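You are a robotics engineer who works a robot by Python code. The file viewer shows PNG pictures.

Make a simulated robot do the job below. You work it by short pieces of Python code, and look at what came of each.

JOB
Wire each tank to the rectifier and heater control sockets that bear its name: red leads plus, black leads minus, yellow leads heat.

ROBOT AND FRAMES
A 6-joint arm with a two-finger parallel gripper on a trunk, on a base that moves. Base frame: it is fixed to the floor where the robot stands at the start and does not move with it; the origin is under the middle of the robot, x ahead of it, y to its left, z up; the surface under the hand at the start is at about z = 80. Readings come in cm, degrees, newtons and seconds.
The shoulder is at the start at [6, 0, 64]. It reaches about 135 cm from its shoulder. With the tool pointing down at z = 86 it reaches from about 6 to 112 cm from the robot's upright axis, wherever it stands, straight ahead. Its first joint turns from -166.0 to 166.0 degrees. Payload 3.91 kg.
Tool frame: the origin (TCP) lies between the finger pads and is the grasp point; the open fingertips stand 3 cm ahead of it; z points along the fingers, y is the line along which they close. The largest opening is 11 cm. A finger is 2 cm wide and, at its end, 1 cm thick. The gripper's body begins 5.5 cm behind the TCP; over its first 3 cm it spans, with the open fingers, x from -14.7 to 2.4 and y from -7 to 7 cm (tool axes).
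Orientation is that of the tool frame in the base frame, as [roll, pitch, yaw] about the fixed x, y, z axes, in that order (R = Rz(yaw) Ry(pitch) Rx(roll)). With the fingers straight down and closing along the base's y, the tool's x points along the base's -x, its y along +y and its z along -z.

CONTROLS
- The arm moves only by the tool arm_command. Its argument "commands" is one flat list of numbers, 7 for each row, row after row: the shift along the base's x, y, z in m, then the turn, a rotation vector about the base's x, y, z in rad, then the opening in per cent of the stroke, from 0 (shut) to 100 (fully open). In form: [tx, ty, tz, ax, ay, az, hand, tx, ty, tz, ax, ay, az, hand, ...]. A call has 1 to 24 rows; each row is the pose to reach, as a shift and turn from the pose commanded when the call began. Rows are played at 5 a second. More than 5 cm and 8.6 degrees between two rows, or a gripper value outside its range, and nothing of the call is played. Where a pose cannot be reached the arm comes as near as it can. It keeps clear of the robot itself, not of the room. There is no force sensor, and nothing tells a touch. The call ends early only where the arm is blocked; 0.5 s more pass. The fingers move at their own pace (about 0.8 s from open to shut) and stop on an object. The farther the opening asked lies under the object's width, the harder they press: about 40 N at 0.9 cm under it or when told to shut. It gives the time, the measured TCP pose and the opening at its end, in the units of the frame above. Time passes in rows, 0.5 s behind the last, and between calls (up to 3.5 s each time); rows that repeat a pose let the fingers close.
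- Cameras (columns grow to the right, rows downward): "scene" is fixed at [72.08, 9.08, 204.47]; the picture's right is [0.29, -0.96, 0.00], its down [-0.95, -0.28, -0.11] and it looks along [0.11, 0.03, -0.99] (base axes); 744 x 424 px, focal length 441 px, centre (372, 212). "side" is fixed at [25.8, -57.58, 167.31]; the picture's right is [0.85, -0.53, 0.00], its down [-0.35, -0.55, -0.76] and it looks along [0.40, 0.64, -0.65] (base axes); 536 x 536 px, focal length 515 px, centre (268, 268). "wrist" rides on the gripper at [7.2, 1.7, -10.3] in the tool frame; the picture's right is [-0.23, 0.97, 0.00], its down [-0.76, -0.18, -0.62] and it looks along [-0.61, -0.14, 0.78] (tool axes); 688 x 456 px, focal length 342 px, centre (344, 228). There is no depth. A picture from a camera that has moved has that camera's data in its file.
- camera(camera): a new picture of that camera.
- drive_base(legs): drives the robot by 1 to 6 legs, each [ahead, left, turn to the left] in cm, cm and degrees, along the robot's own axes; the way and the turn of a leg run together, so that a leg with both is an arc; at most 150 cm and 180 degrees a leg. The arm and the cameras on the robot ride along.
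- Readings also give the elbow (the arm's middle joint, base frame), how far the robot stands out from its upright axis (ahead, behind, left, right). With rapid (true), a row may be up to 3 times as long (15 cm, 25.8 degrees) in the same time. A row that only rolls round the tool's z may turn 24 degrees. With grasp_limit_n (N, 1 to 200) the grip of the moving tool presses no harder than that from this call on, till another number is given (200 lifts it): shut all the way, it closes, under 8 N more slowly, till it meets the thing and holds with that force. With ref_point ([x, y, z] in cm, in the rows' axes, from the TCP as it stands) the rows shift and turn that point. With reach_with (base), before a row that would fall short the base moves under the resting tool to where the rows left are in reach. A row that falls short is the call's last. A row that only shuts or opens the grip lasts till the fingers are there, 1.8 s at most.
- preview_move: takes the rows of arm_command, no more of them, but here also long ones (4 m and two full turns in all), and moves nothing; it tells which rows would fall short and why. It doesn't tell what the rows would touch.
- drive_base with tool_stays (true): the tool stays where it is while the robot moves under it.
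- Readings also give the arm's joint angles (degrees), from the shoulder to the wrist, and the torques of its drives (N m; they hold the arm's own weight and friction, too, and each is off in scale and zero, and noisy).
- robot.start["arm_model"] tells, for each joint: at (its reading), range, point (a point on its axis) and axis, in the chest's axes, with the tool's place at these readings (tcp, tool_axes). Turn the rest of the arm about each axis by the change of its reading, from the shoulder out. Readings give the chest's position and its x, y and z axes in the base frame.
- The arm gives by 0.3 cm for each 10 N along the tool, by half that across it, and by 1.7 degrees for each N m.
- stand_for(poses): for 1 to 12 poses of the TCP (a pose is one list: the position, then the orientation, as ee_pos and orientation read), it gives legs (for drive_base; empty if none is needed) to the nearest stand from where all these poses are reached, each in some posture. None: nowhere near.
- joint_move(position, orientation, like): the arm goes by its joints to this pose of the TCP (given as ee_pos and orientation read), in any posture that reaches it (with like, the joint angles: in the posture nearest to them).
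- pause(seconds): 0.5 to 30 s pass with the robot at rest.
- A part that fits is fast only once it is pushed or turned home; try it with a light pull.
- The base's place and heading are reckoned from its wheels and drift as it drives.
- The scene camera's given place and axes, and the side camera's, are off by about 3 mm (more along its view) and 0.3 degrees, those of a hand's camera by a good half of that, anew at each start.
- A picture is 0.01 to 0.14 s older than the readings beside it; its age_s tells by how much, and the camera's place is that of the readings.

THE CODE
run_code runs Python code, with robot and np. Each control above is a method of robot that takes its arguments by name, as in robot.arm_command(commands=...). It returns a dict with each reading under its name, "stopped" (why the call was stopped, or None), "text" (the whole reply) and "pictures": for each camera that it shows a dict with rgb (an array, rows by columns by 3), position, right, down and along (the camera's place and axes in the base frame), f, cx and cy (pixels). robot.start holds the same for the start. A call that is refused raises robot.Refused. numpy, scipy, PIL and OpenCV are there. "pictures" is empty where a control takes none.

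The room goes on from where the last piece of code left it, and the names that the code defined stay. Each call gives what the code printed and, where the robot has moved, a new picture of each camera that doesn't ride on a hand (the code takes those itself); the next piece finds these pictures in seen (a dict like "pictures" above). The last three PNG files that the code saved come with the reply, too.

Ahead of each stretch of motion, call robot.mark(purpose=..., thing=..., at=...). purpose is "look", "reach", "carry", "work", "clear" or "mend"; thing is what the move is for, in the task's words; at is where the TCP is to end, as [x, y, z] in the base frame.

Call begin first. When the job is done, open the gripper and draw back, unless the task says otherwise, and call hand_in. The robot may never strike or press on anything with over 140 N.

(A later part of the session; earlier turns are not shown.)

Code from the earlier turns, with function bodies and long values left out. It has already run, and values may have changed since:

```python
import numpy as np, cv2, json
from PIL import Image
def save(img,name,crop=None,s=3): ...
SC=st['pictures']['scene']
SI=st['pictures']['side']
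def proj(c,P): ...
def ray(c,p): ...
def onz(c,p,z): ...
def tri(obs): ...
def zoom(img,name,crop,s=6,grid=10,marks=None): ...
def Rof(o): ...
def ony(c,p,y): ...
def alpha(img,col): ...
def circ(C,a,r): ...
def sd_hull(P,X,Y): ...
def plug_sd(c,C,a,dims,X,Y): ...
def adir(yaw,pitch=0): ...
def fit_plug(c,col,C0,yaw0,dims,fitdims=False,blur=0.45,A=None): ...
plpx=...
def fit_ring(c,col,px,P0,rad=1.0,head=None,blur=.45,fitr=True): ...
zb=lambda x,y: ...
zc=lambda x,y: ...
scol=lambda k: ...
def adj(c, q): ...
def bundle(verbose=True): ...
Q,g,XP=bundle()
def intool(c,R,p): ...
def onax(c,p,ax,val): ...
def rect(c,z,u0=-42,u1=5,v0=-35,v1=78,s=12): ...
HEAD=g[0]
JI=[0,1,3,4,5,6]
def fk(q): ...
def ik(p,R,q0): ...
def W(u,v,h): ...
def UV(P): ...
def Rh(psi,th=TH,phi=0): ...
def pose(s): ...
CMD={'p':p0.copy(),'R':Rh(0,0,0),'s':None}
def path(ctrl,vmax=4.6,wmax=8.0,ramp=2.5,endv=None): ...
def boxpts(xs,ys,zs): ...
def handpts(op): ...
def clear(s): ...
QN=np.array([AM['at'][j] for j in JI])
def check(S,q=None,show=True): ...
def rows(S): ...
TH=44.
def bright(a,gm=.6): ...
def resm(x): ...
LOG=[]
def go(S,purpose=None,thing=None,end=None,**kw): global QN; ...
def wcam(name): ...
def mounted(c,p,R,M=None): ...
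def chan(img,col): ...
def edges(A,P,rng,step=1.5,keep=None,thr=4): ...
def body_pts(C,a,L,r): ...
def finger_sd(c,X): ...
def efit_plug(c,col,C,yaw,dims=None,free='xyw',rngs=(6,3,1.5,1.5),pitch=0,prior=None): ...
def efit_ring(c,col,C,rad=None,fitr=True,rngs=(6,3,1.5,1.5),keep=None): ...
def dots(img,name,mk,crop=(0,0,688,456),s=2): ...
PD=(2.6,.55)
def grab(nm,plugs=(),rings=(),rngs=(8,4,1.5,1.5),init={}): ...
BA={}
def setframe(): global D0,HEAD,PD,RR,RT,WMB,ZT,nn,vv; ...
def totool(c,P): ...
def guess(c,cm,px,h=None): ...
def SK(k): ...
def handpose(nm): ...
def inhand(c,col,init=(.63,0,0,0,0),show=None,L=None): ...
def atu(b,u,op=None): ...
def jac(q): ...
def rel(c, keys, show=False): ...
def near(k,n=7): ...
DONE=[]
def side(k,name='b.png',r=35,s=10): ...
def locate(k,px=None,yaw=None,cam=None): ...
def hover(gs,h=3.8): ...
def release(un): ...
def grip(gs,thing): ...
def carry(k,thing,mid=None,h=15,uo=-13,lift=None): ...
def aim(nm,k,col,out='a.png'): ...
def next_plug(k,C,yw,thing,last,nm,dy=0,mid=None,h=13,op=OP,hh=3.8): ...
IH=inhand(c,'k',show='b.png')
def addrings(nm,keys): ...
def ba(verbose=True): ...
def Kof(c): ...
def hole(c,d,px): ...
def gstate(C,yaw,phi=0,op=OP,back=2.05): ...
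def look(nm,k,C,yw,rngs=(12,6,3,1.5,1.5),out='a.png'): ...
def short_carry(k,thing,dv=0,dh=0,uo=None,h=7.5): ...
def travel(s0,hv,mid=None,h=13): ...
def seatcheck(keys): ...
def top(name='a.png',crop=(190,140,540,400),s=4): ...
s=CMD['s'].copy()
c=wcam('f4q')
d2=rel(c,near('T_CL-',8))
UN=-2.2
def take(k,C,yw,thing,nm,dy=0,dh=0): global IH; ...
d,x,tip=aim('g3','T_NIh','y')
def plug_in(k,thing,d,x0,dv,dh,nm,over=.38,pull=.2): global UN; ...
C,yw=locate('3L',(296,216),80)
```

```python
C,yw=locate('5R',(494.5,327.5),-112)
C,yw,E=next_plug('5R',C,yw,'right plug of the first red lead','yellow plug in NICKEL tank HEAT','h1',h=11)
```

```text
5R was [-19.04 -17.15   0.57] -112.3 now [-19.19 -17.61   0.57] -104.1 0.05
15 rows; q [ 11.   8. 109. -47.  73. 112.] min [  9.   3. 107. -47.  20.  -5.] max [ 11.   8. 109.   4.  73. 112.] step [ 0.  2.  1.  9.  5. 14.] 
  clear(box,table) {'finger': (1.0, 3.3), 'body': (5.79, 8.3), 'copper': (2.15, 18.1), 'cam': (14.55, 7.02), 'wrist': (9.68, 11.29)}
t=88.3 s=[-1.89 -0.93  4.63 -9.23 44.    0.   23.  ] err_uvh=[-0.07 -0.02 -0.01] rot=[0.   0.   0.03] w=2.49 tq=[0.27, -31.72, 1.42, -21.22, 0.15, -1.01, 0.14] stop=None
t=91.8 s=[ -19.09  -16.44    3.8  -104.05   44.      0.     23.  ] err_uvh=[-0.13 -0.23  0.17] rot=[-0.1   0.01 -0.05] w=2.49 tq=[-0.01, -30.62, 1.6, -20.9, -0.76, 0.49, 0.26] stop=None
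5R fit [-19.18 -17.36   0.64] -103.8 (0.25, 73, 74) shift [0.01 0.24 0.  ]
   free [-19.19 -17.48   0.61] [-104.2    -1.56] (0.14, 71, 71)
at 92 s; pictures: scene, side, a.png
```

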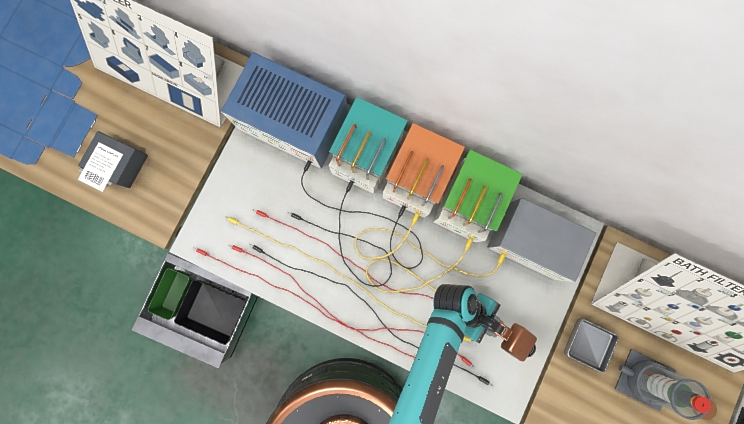

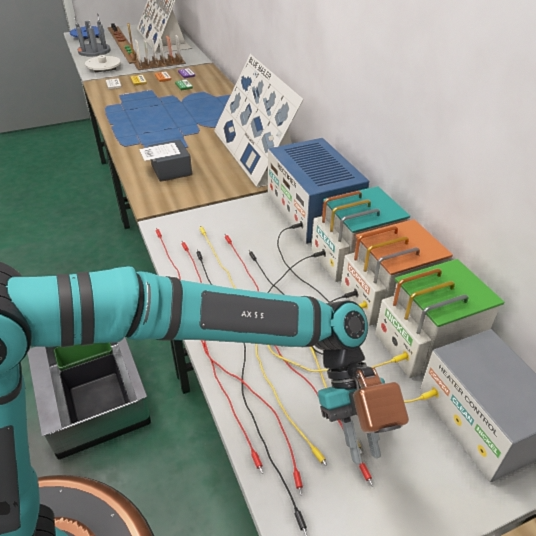

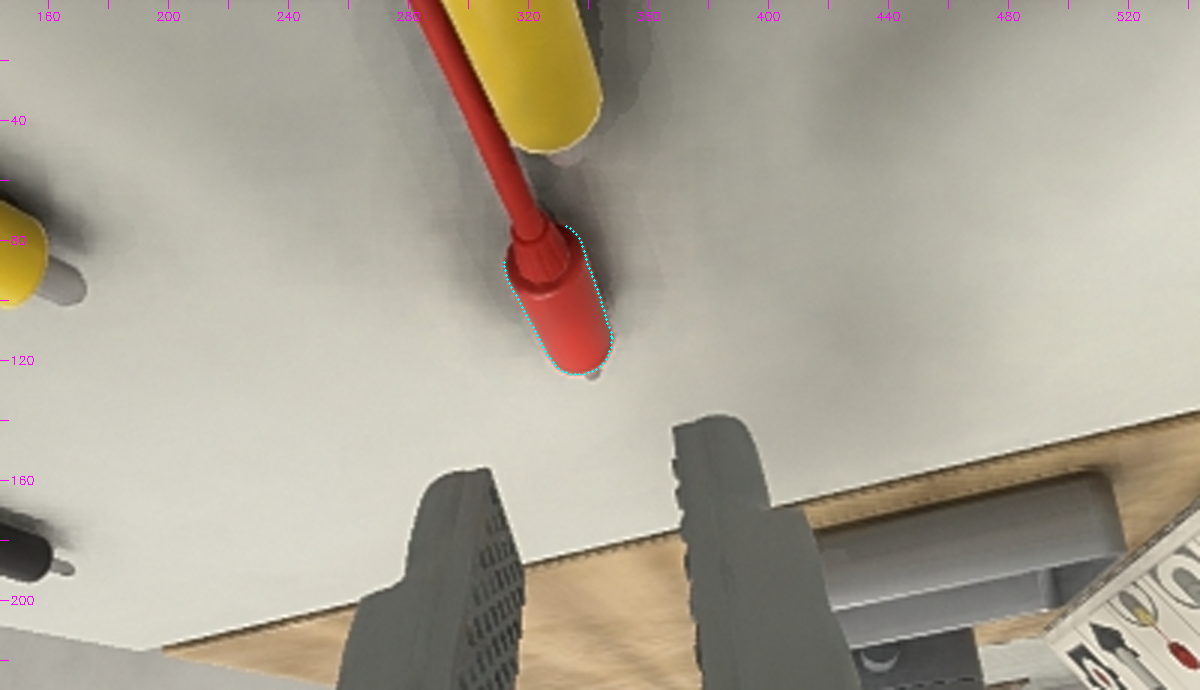

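```python
take('5R',C+adir(yw)*.1,yw,'right plug of the first red lead','h2',dh=-.04)
carry('T_CO+','red lead to COPPER tank plus',lift=[-2.5,0,7,0,0,0,0],mid=[[-24,0,15,-50,36,0,0],[-18,19,14,HEAD-5,40,0,0]])
d,x,tip=aim('h3','T_CO+','r')
```

```text
5 rows; q [ 11.  10. 111. -48.  70. 114.] min [ 11.   8. 109. -48.  70. 112.] max [ 11.  10. 111. -47.  73. 114.] step [0. 1. 1. 0. 1. 1.] 
  clear(box,table) {'finger': (15.86, 0.1), 'body': (12.73, 5.1), 'copper': (15.19, 14.9), 'cam': (14.58, 3.82), 'wrist': (12.6, 8.09)}
t=93.5 s=[ -19.13  -16.8     0.6  -103.82   44.      0.      0.  ] err_uvh=[ 0.03 -0.12 -0.03] rot=[-0.08  0.22  0.12] w=1.05 tq=[-0.36, -31.27, 2.06, -19.22, -0.86, 0.5, 0.15] stop=None
in hand [0.81 0.02 0.03 0.24 0.02] tip(a,y,up) [3.69 0.04 0.03] n 40 rms 0.2768724456597483
18 rows; q [-11.   9. 107. -34.  25.  46.] min [-13.  -8. 107. -48.  25.  44.] max [ 11.   9. 115. -29.  71. 114.] step [2. 4. 1. 2. 5. 6.] 
  clear(box,table) {'finger': (3.16, 1.21), 'body': (8.11, 6.21), 'copper': (2.94, 16.01), 'cam': (15.11, 4.94), 'wrist': (11.93, 9.2)}
t=98.1 s=[-4.6  23.54  4.63 -9.23 44.    0.    0.  ] err_uvh=[-0.08 -0.05  0.15] rot=[ 0.    0.   -0.17] w=1.05 tq=[0.27, -32.86, 1.73, -21.19, -0.15, -0.85, 0.14] stop=None
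rel [-0.14  0.13  0.02  0.11  0.   -0.02] ['T_CLh', 'T_CL+', 'T_NI+', 'T_NI-'] K [-4.74 23.66  4.65]
in hand [ 0.83  0.02  0.04 -0.06 -0.82] tip(a,y,up) [3.72 0.02 0.  ] n 26 rms 0.32286640252379323
socket [ 0.   23.46  4.63] K offset [0.21 0.02] tip offset [0.22 0.02]
at 98 s; pictures: scene, side, c.png, a.png
```

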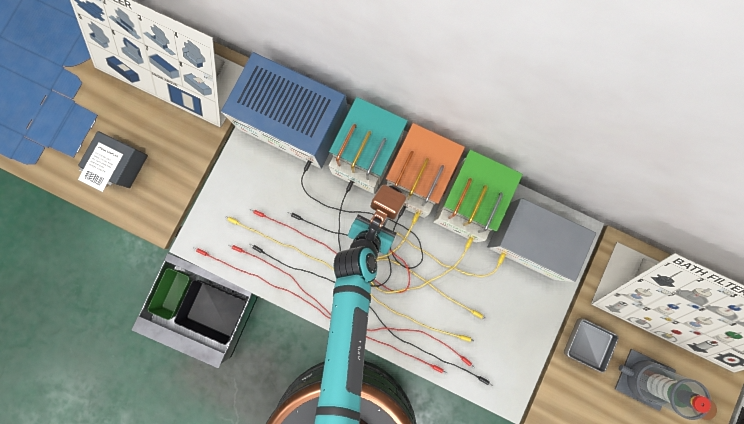

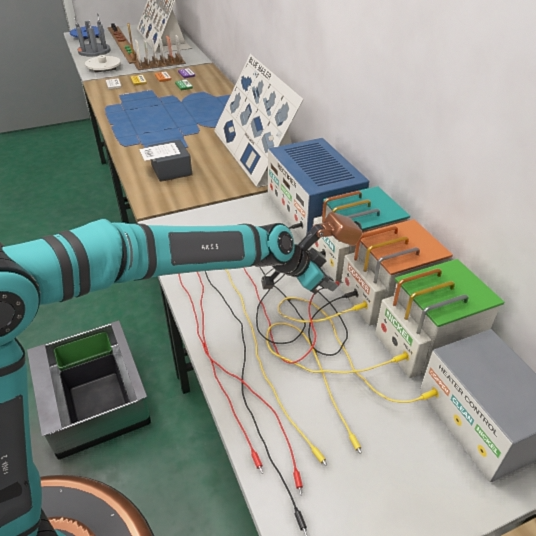

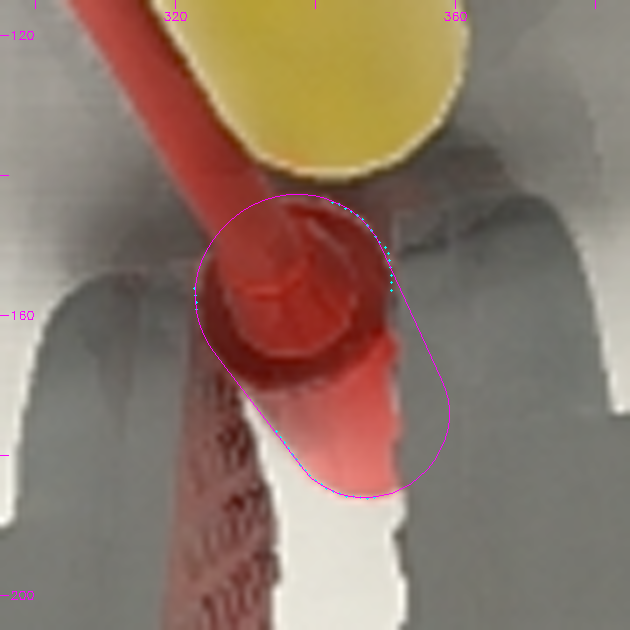

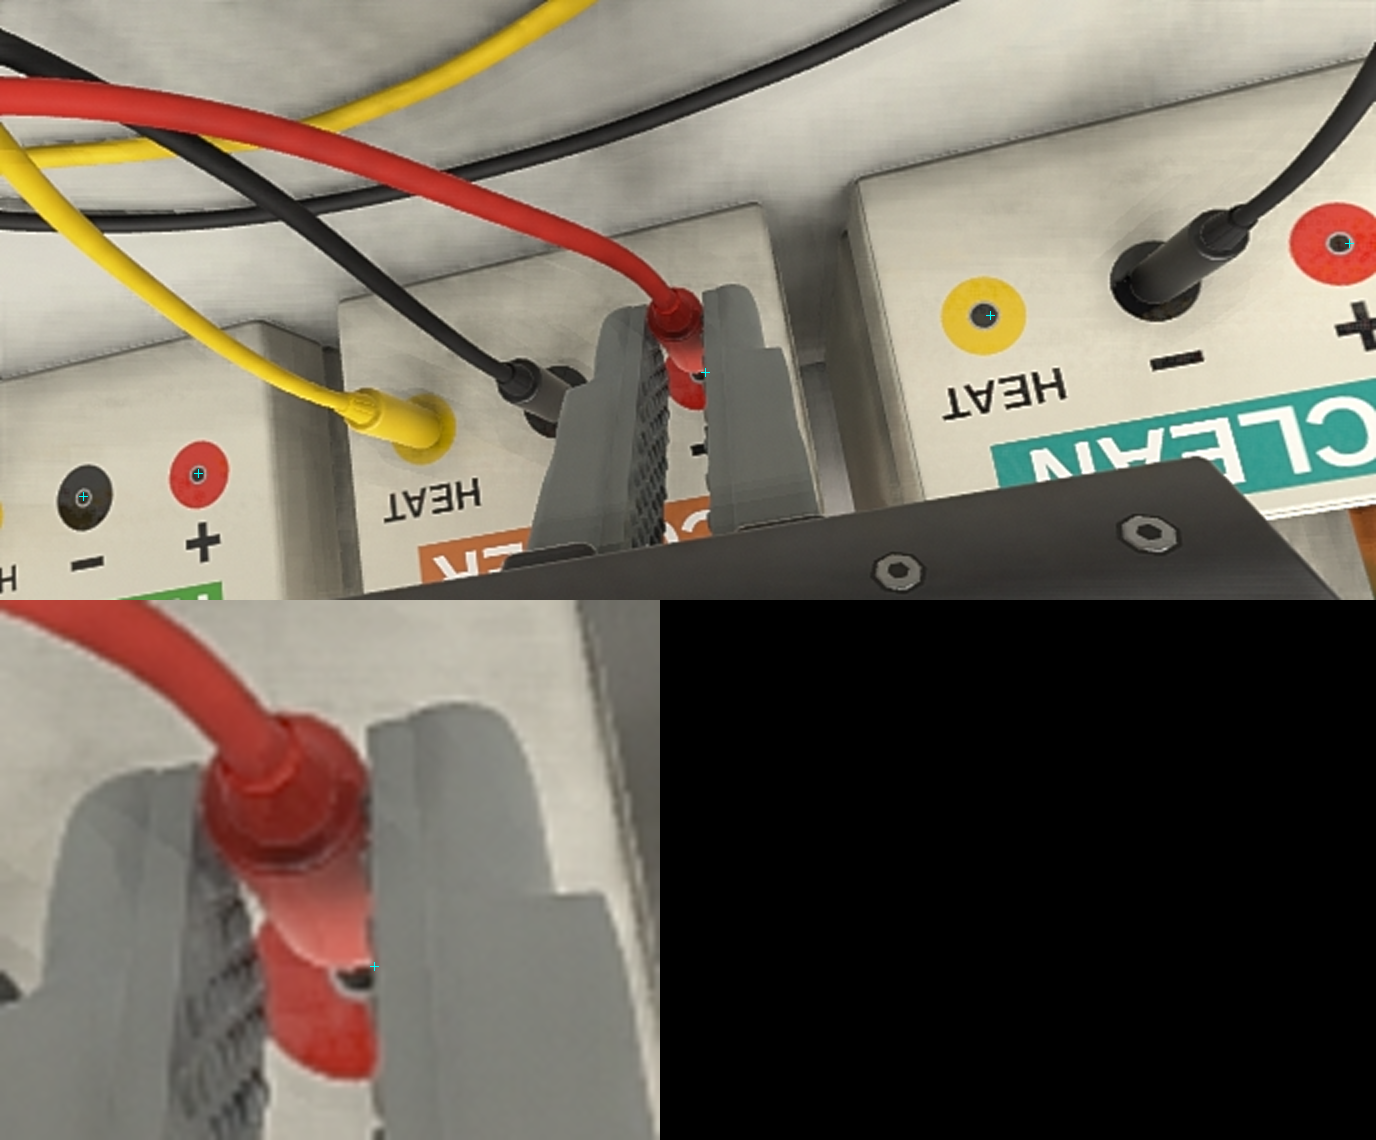

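```python
ok=plug_in('T_CO+','red plug in COPPER tank plus',d,.93,-.2,0,'h4')
top();C,yw=locate('3L',(296,216),80);locate('5L',(258,213),83);
```

```text
t=100.0 s=[-1.8  23.34  4.63 -9.23 44.    0.    0.  ] err_uvh=[-0.7  -0.08  0.16] rot=[0.07 0.6  0.09] w=1.05 tq=[5.39, -31.39, 1.43, -27.15, -1.32, -2.77, 0.25] stop=None
rel [-0.65  0.11  0.06  0.12  0.26  0.1 ] ['T_CLh', 'T_NI+'] K [-2.45 23.44  4.69]
seated K -2.45 expected -2.31 force 16.6
t=100.8 s=[-2.56 23.34  4.63 -9.23 44.    0.    0.  ] err_uvh=[ 0.13 -0.04  0.15] rot=[ 0.22 -0.2   0.13] w=1.05 tq=[2.44, -34.46, 1.48, -19.17, -0.36, 0.22, 0.22] stop=None
rel [ 0.12  0.1   0.04  0.22 -0.09  0.16] ['T_CLh', 'T_NI+', 'T_NI-'] K [-2.45 23.44  4.67]
after pull K -2.45 force -6.8 HOLDS
3L was [-12.55  45.68   0.57] 71.9 now [-15.41  45.71   0.57] 81.1 0.19
5L was [-19.01  54.92   0.57] 81.9 now [-19.31  55.65   0.57] 82.7 0.06
at 101 s; pictures: scene, side, b.png, a.png
```

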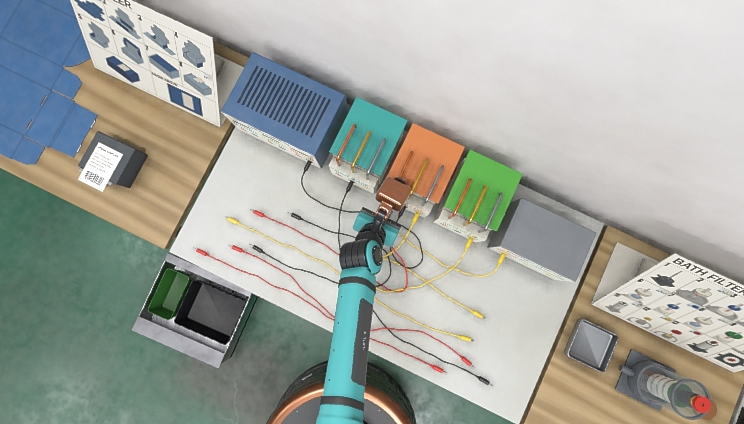

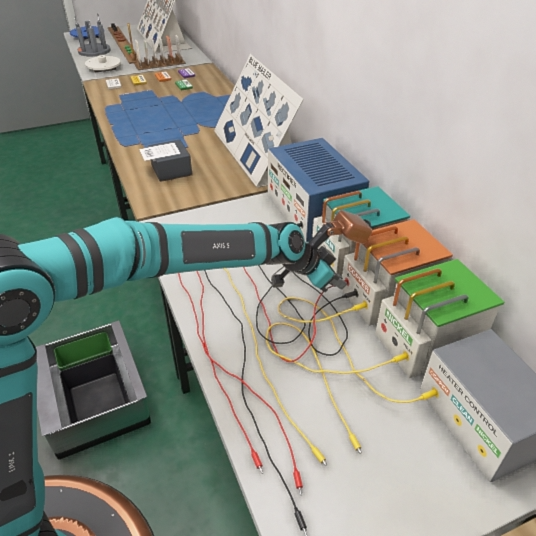

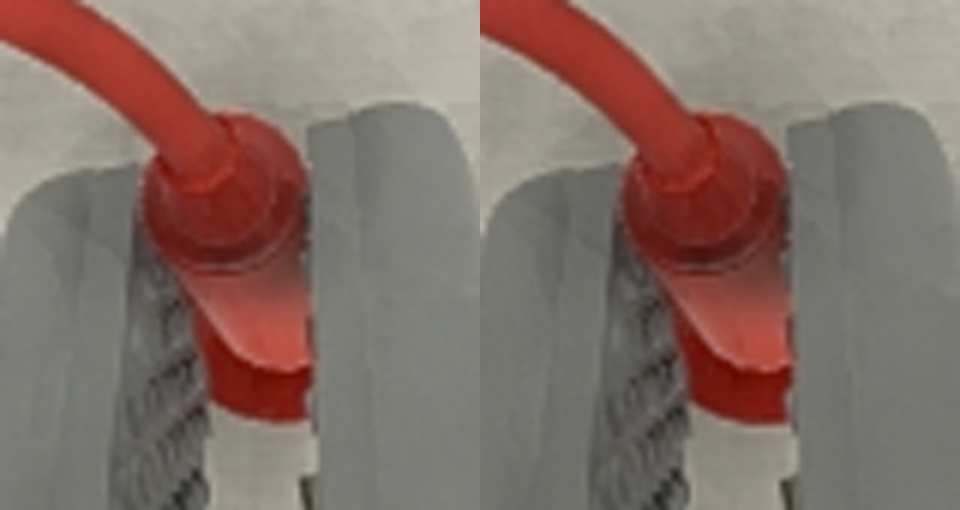

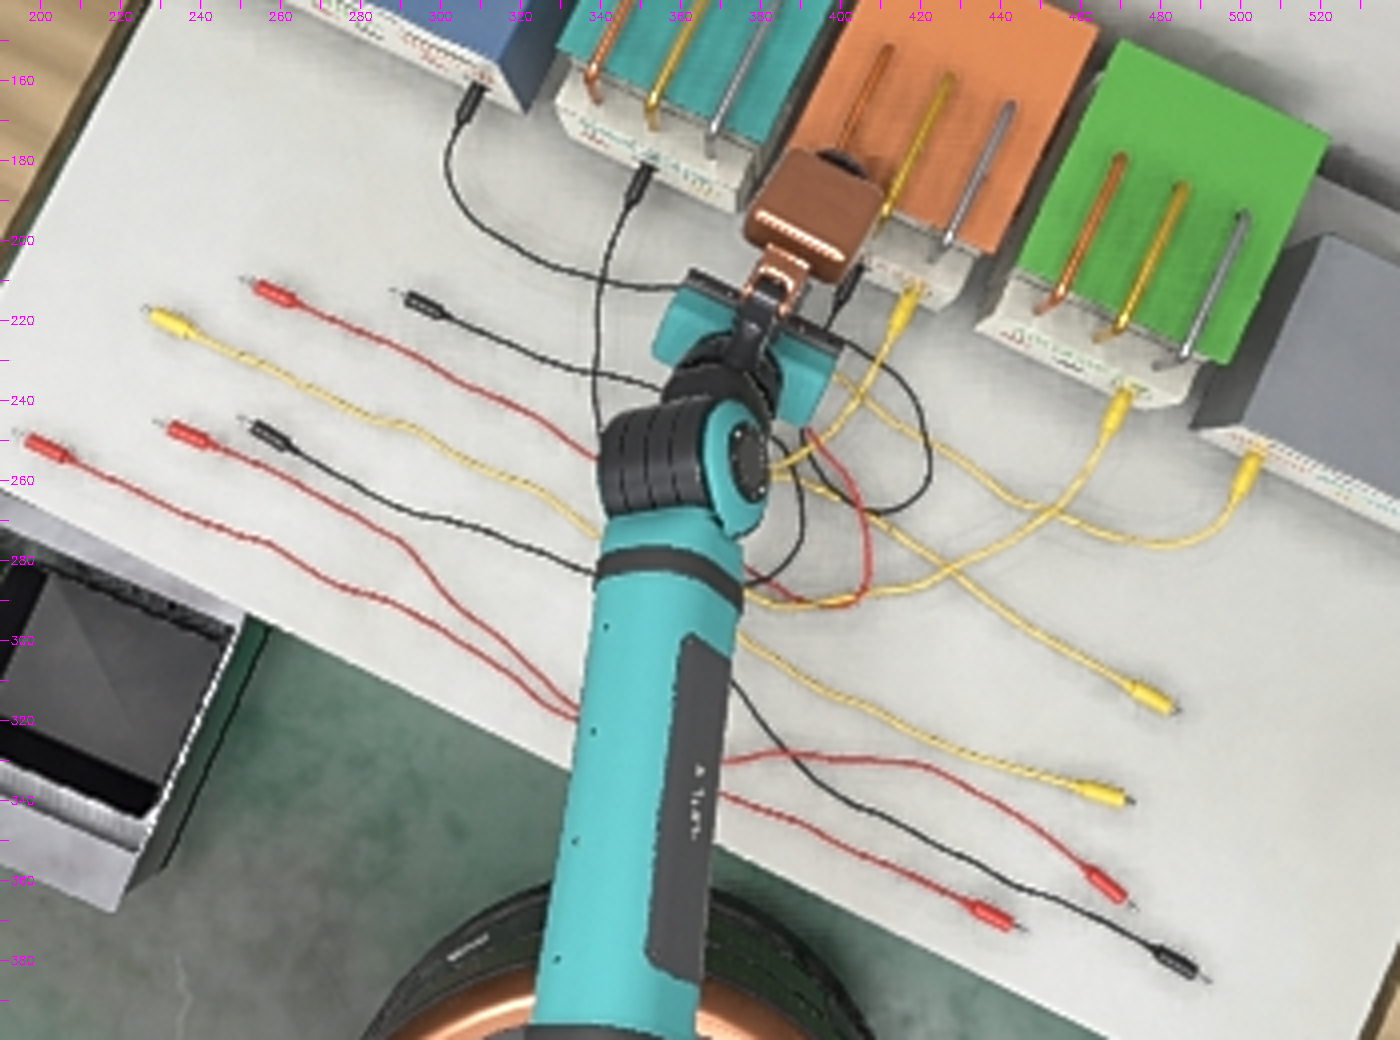

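```python
C,yw,E=next_plug('3L',C,yw,'free plug of the CLEAN black lead','red plug in COPPER tank plus','i1',h=14)
top('b.png')
```

```text
15 rows; q [-14.  16. 100.  50.  57. -93.] min [-14.   7.  98. -32.  25. -93.] max [-10.  16. 105.  50.  57.  44.] step [ 0.  2.  1. 11.  3. 15.] 
  clear(box,table) {'finger': (1.44, 3.3), 'body': (6.71, 8.3), 'copper': (2.24, 18.1), 'cam': (15.5, 7.02), 'wrist': (10.12, 11.29)}
t=101.6 s=[-2.36 23.34  4.63 -9.23 44.    0.   23.  ] err_uvh=[ 0.01 -0.26  0.07] rot=[-0.    0.3   0.23] w=2.56 tq=[-0.38, -34.37, 1.31, -21.66, -0.28, -0.68, 0.2] stop=None
t=105.2 s=[-15.41  44.55   3.8   81.15  44.     0.    23.  ] err_uvh=[-0.08 -0.02  0.09] rot=[ 0.   -0.29  0.18] w=2.56 tq=[-0.58, -38.06, 1.73, -20.08, 1.2, 0.01, 0.21] stop=None
3L fit [-15.48  45.79   0.64] 80.6 (0.22, 71, 71) shift [-0.07  0.08  0.  ]
   free [-15.51  45.56   0.78] [80.3  -1.71] (0.15, 70, 70)
at 105 s; pictures: scene, side, a.png, b.png
```

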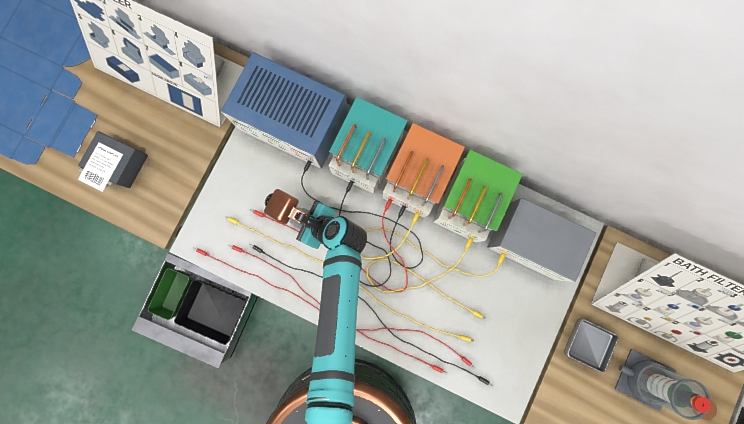

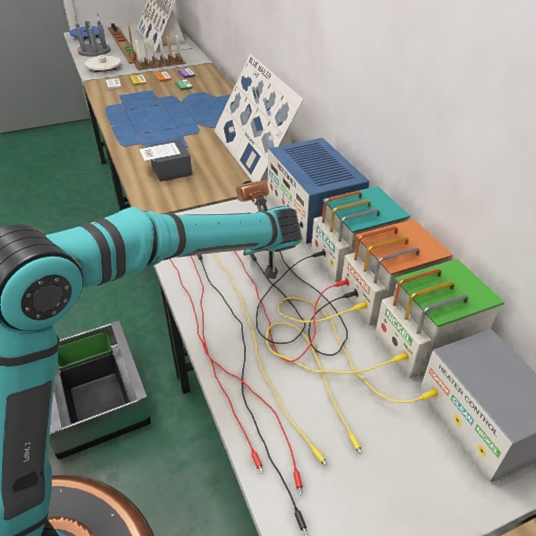

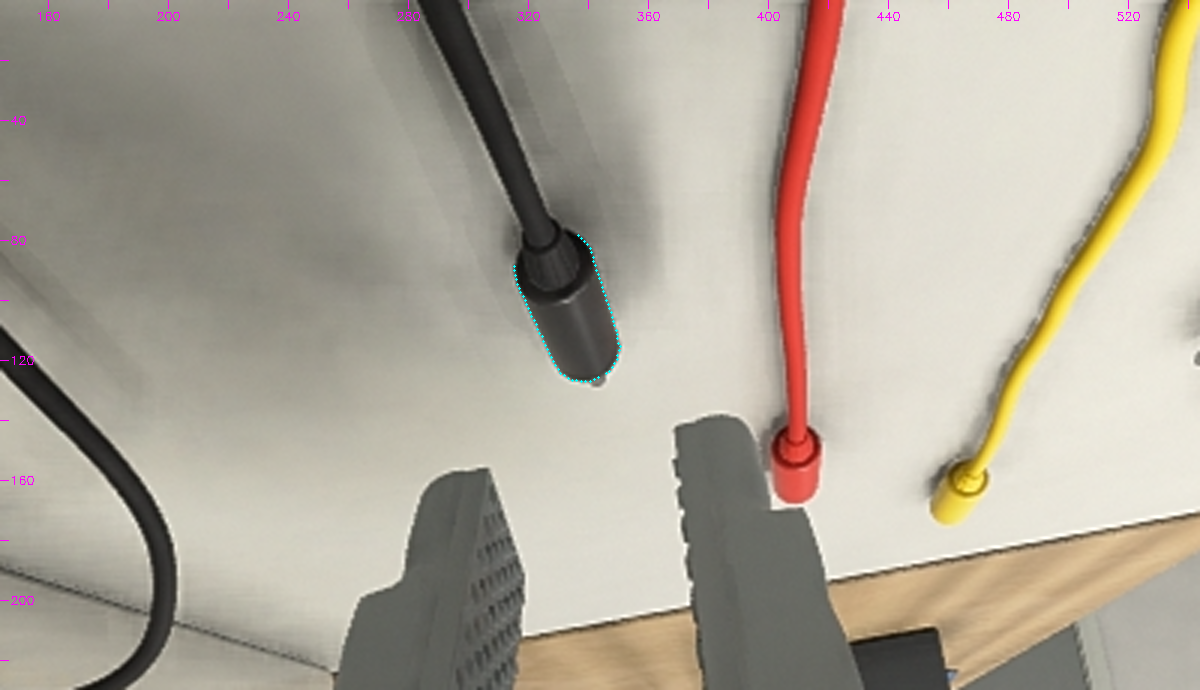

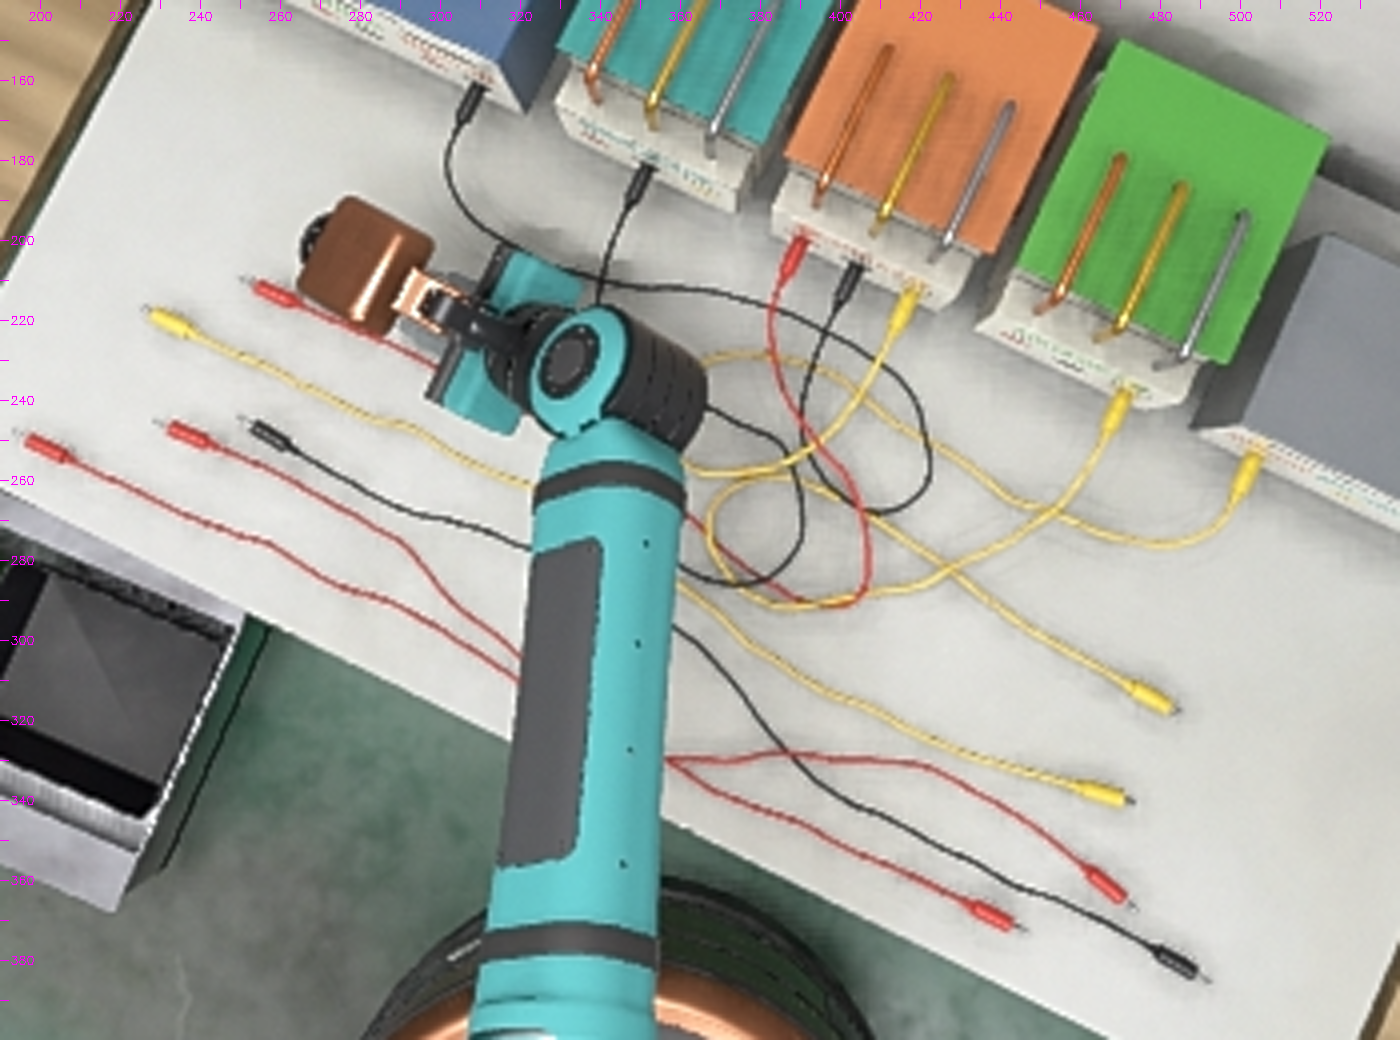

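```python
take('3L',C,yw,'free plug of the CLEAN black lead','i2')
t=SK('R_CL-');s0=CMD['s'].copy();e=np.array([-4.6,t[1]-.05,t[2]+.14,HEAD,TH,0,0])
S=path([s0,s0+[0,1.5,4.5,-3,0,0,0],[-13,58,8,35,38,0,0],e+[-4,0,1,0,0,0,0],e],endv=3.5,vmax=3.5);check(S)
go(S,'carry','black lead to rectifier CLEAN minus',end=atu(e,-2))
d,x,tip=aim('i3','R_CL-','k')
```

```text
5 rows; q [-14.  17. 101.  52.  54. -95.] min [-14.  15. 100.  50.  54. -95.] max [-14.  17. 101.  52.  57. -94.] step [0. 1. 1. 1. 1. 1.] 
  clear(box,table) {'finger': (12.64, 0.14), 'body': (9.85, 5.14), 'copper': (11.57, 14.94), 'cam': (15.57, 3.86), 'wrist': (10.24, 8.13)}
t=106.9 s=[-15.48  45.13   0.64  80.62  44.     0.     0.  ] err_uvh=[-0.1  -0.06  0.1 ] rot=[-0.2  -0.07  0.31] w=1.03 tq=[-0.24, -38.76, 1.64, -21.03, 1.04, 0.18, 0.19] stop=None
in hand [ 0.64  0.01  0.   -0.05  0.24] tip(a,y,up) [3.53 0.01 0.01] n 25 rms 0.08208881163620982
15 rows; q [-37.  32.  74. -42.  49.  67.] min [-38.  15.  74. -42.  29. -96.] max [-14.  32. 102.  52.  54.  68.] step [ 3.  3.  4. 14.  6. 19.] 
  clear(box,table) {'finger': (3.16, 0.95), 'body': (7.92, 5.96), 'copper': (3.42, 15.75), 'cam': (15.88, 4.68), 'wrist': (10.46, 8.95)}
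t=111.0 s=[-4.6  65.53  4.77 -9.23 44.    0.    0.  ] err_uvh=[-0.03 -0.16 -0.03] rot=[-0.07 -0.1   0.06] w=1.03 tq=[0.3, -52.5, 1.33, -22.07, -0.67, -0.52, 0.08] stop=None
rel [-0.15  0.02 -0.06 -0.04 -0.13  0.04] ['R_CL+', 'R_NI+', 'R_NI-', 'R_CO+'] K [-4.75 65.55  4.71]
in hand [ 0.59  0.02 -0.04  0.23 -1.44] tip(a,y,up) [ 3.47  0.03 -0.12] n 26 rms 0.39057404004802965
socket [-0.   65.58  4.63] K offset [-0.03  0.08] tip offset [-0.   -0.03]
at 111 s; pictures: scene, side, c.png, a.png
```

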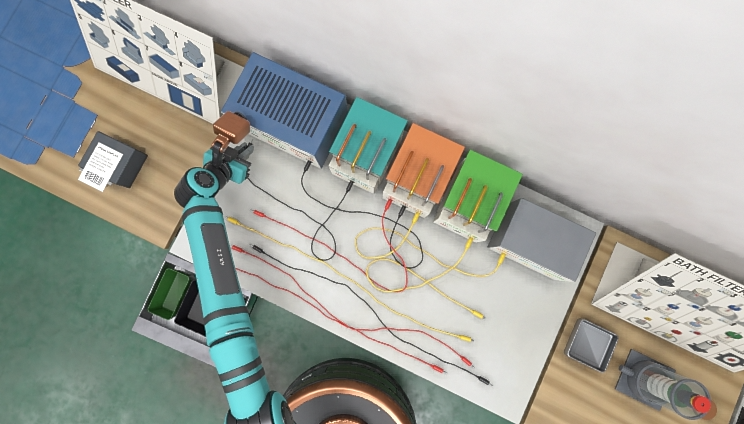

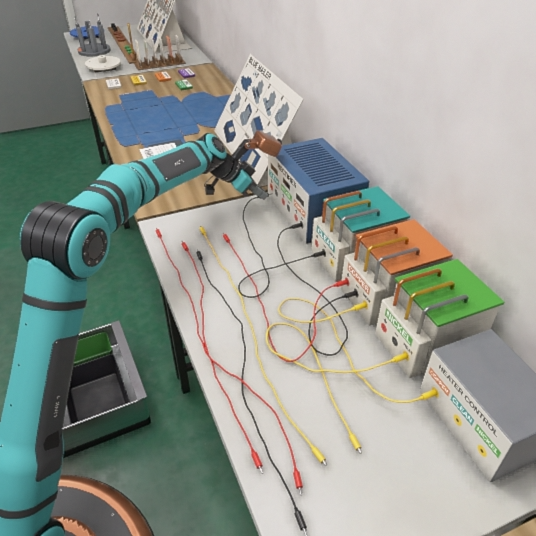

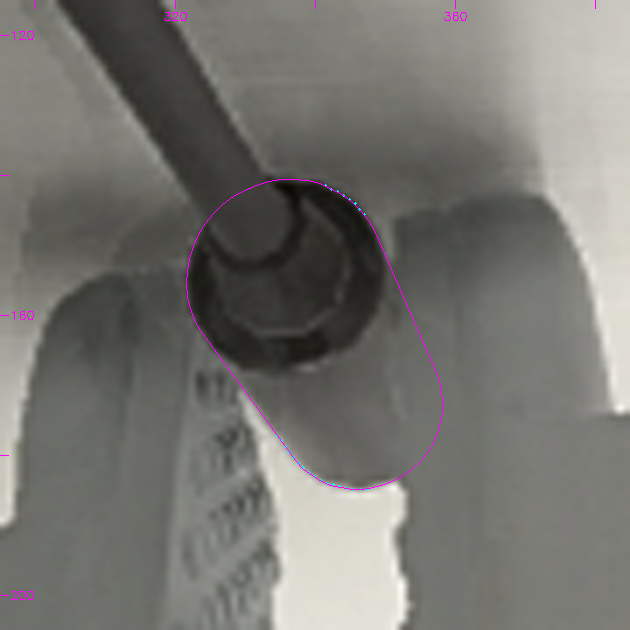

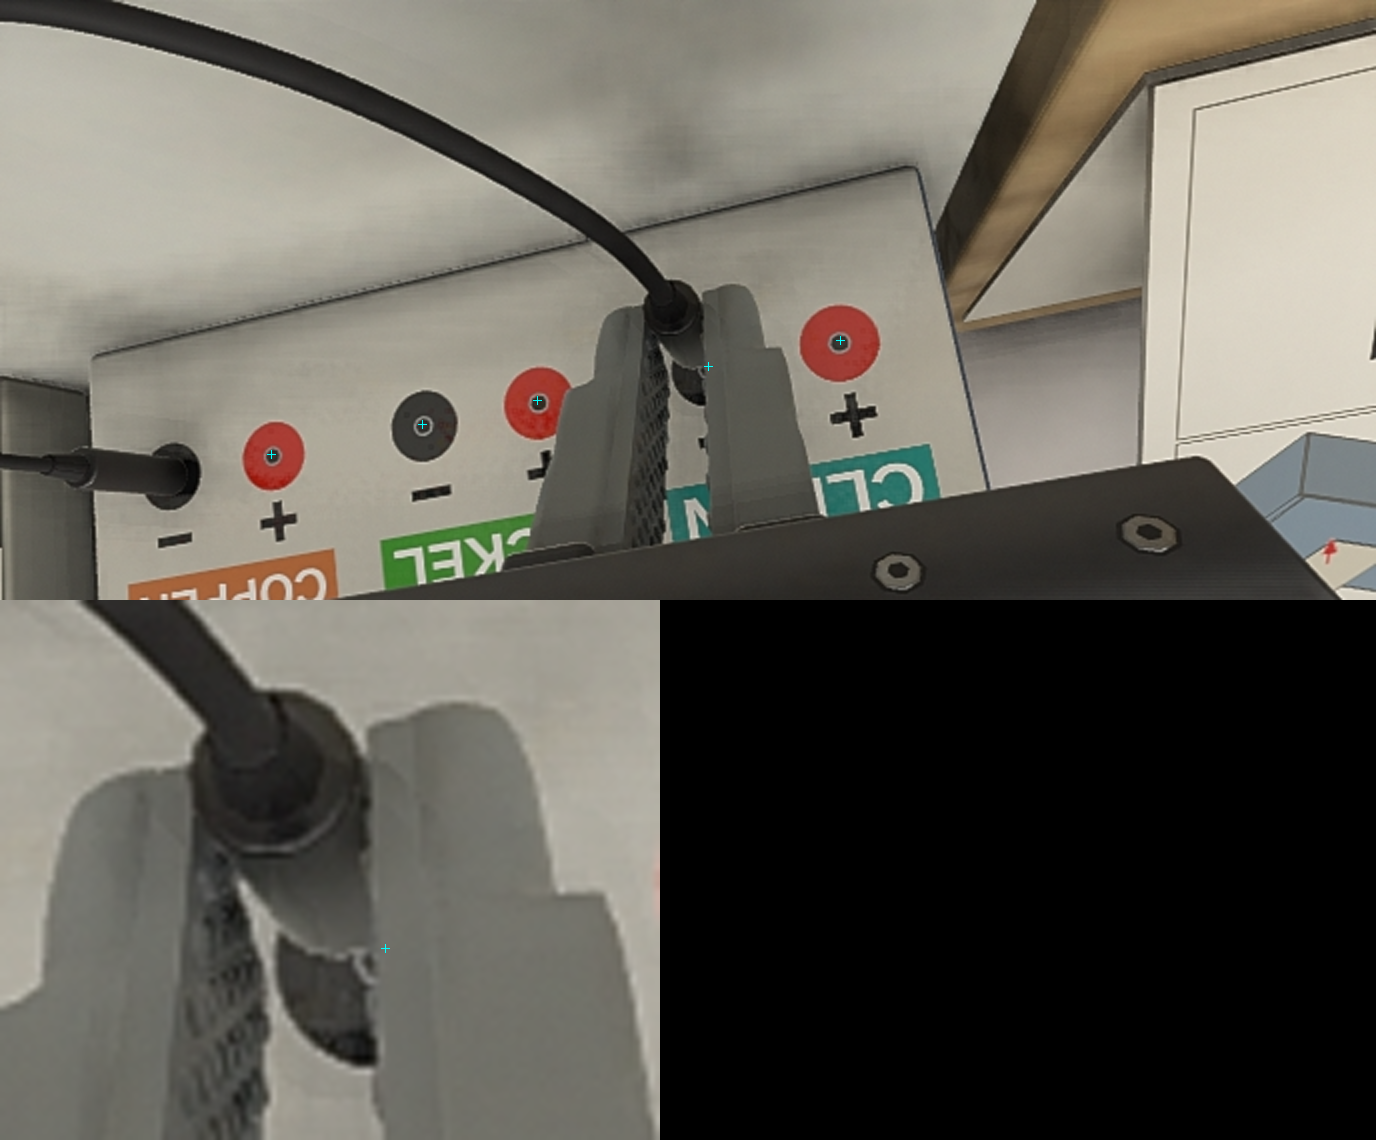

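```python
ok=plug_in('R_CL-','black plug in rectifier CLEAN minus',d,.73,.02,-.05,'i4')
top();C,yw=locate('5L',(258,213),83)
SCb=adj(SC,BA['scene']);SIb=adj(SI,BA['side'])
for a_,b_ in [((220,126.5),(256.5,186)),((214,38),(302,86))]:
    X,r_=tri([(SCb,a_),(SIb,b_)]);print('poster',UV(X),r_)
```

```text
t=113.0 s=[-1.59 65.55  4.72 -9.23 44.    0.    0.  ] err_uvh=[-0.5  -0.09  0.09] rot=[0.07 0.4  0.29] w=1.03 tq=[8.81, -53.13, 1.36, -25.15, -2.31, -1.16, 0.22] stop=None
rel [-0.56  0.03 -0.02  0.01  0.03  0.17] ['R_CL+', 'R_NI+', 'R_NI-', 'R_CO+'] K [-2.15 65.58  4.7 ]
seated K -2.15 expected -2.11 force 13.7
t=113.7 s=[-2.25 65.55  4.72 -9.23 44.    0.    0.  ] err_uvh=[ 0.15 -0.1   0.06] rot=[ 0.07 -0.1   0.29] w=1.03 tq=[1.37, -53.9, 1.34, -20.52, -0.59, 0.64, 0.1] stop=None
rel [ 0.1   0.02 -0.03  0.15 -0.25  0.23] ['R_CL+', 'R_NI+', 'R_NI-', 'R_CO+'] K [-2.15 65.57  4.69]
after pull K -2.15 force -11.4 HOLDS
5L was [-19.01  54.92   0.57] 81.9 now [-19.31  55.57   0.57] 83.1 0.07
poster [-1.58 77.44  0.62] [array([-0.,  0.]), array([0.1, 0. ])]
poster [11.47 74.07 31.8 ] [array([-1.1,  0.9]), array([ 1.1, -0. ])]
at 114 s; pictures: scene, side, b.png, a.png
```

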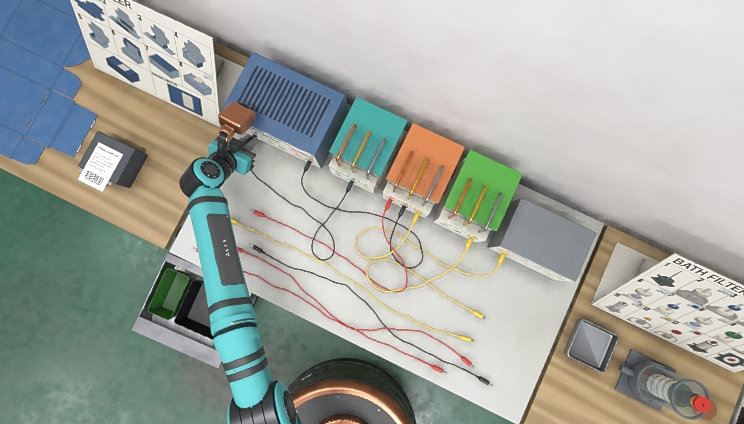

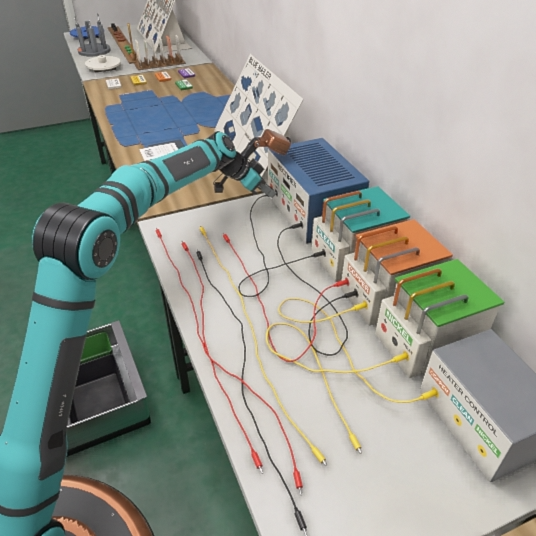

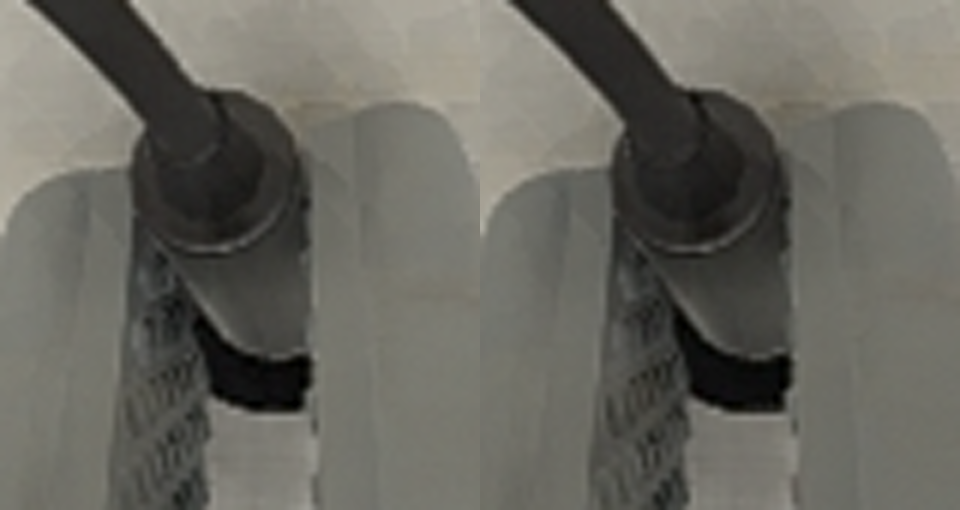

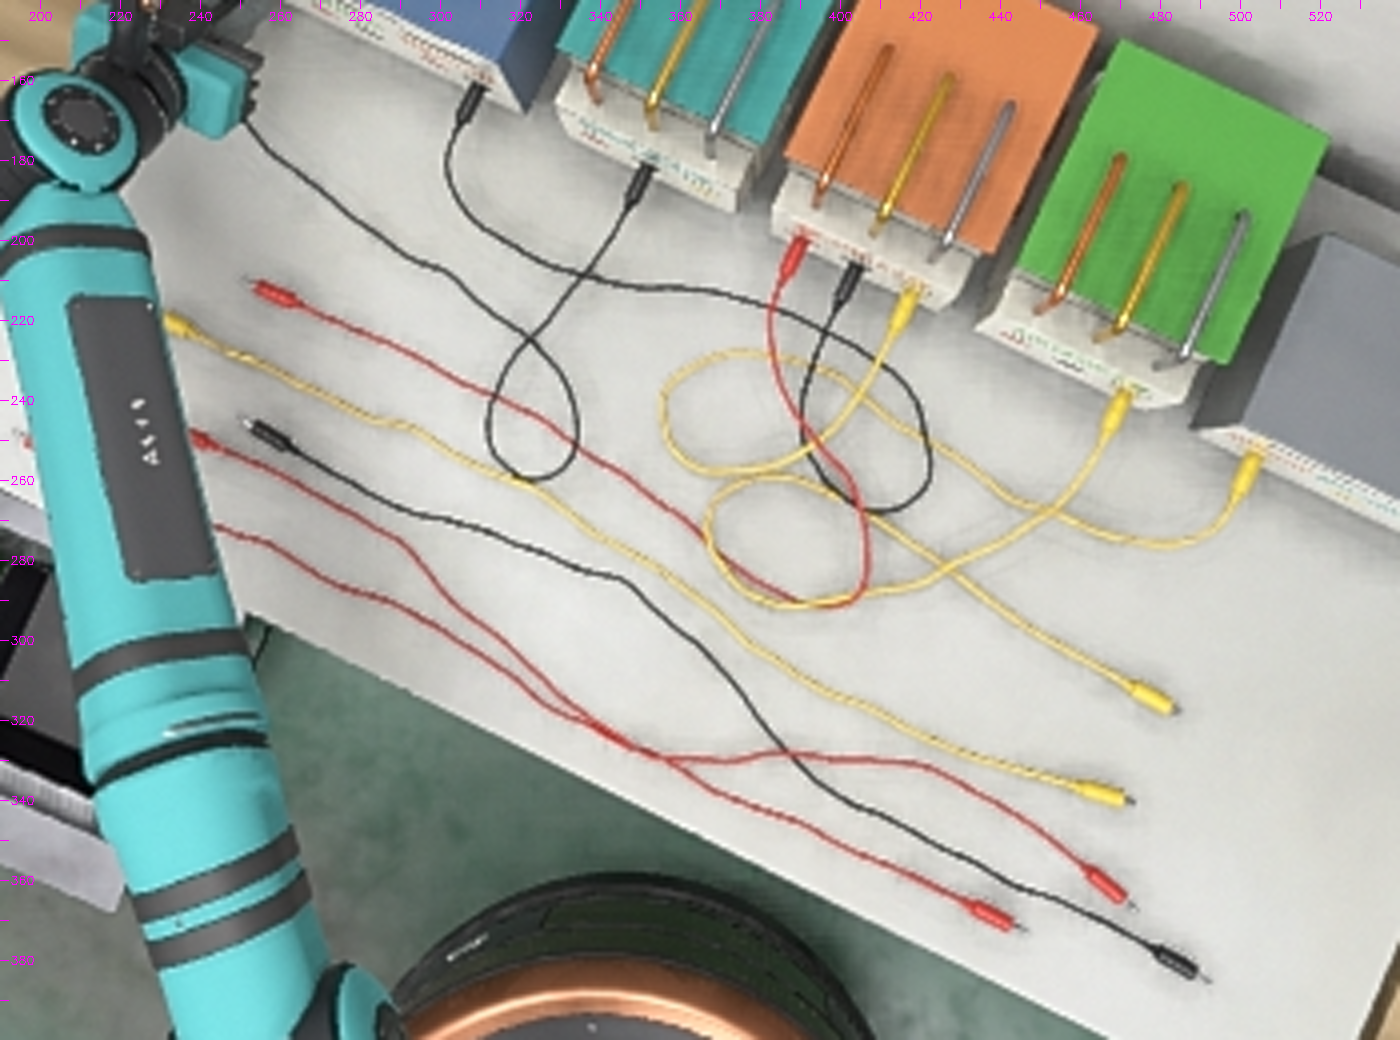

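```python
C,yw,E=next_plug('5L',C,yw,'free plug of the COPPER red lead','black plug in rectifier CLEAN minus','j1',h=11)
```

```text
15 rows; q [-22.  17.  98.  50.  53. -88.] min [-36.  16.  70. -41.  41. -88.] max [-22.  33.  98.  50.  53.  66.] step [ 1.  3.  3.  8.  4. 13.] 
  clear(box,table) {'finger': (1.15, 3.3), 'body': (5.8, 8.3), 'copper': (3.98, 18.1), 'cam': (15.4, 7.02), 'wrist': (9.04, 11.29)}
t=114.7 s=[-2.05 65.55  4.72 -9.23 44.    0.   23.  ] err_uvh=[-0.07 -0.12  0.05] rot=[-0.   -0.2  -0.27] w=2.57 tq=[0.17, -53.69, 1.26, -21.8, -0.61, -0.44, 0.13] stop=None
t=118.4 s=[-19.26  54.4    3.8   83.1   44.     0.    23.  ] err_uvh=[-0.14 -0.26  0.11] rot=[-0.21  0.21  0.01] w=2.57 tq=[0.28, -39.38, 1.74, -20.66, 0.98, 0.03, 0.26] stop=None
5L fit [-19.33  55.74   0.64] 82.1 (0.16, 71, 71) shift [-0.02  0.17  0.  ]
   free [-19.34  55.75   0.65] [81.96 -0.73] (0.14, 71, 71)
at 118 s; pictures: scene, side, a.png
```

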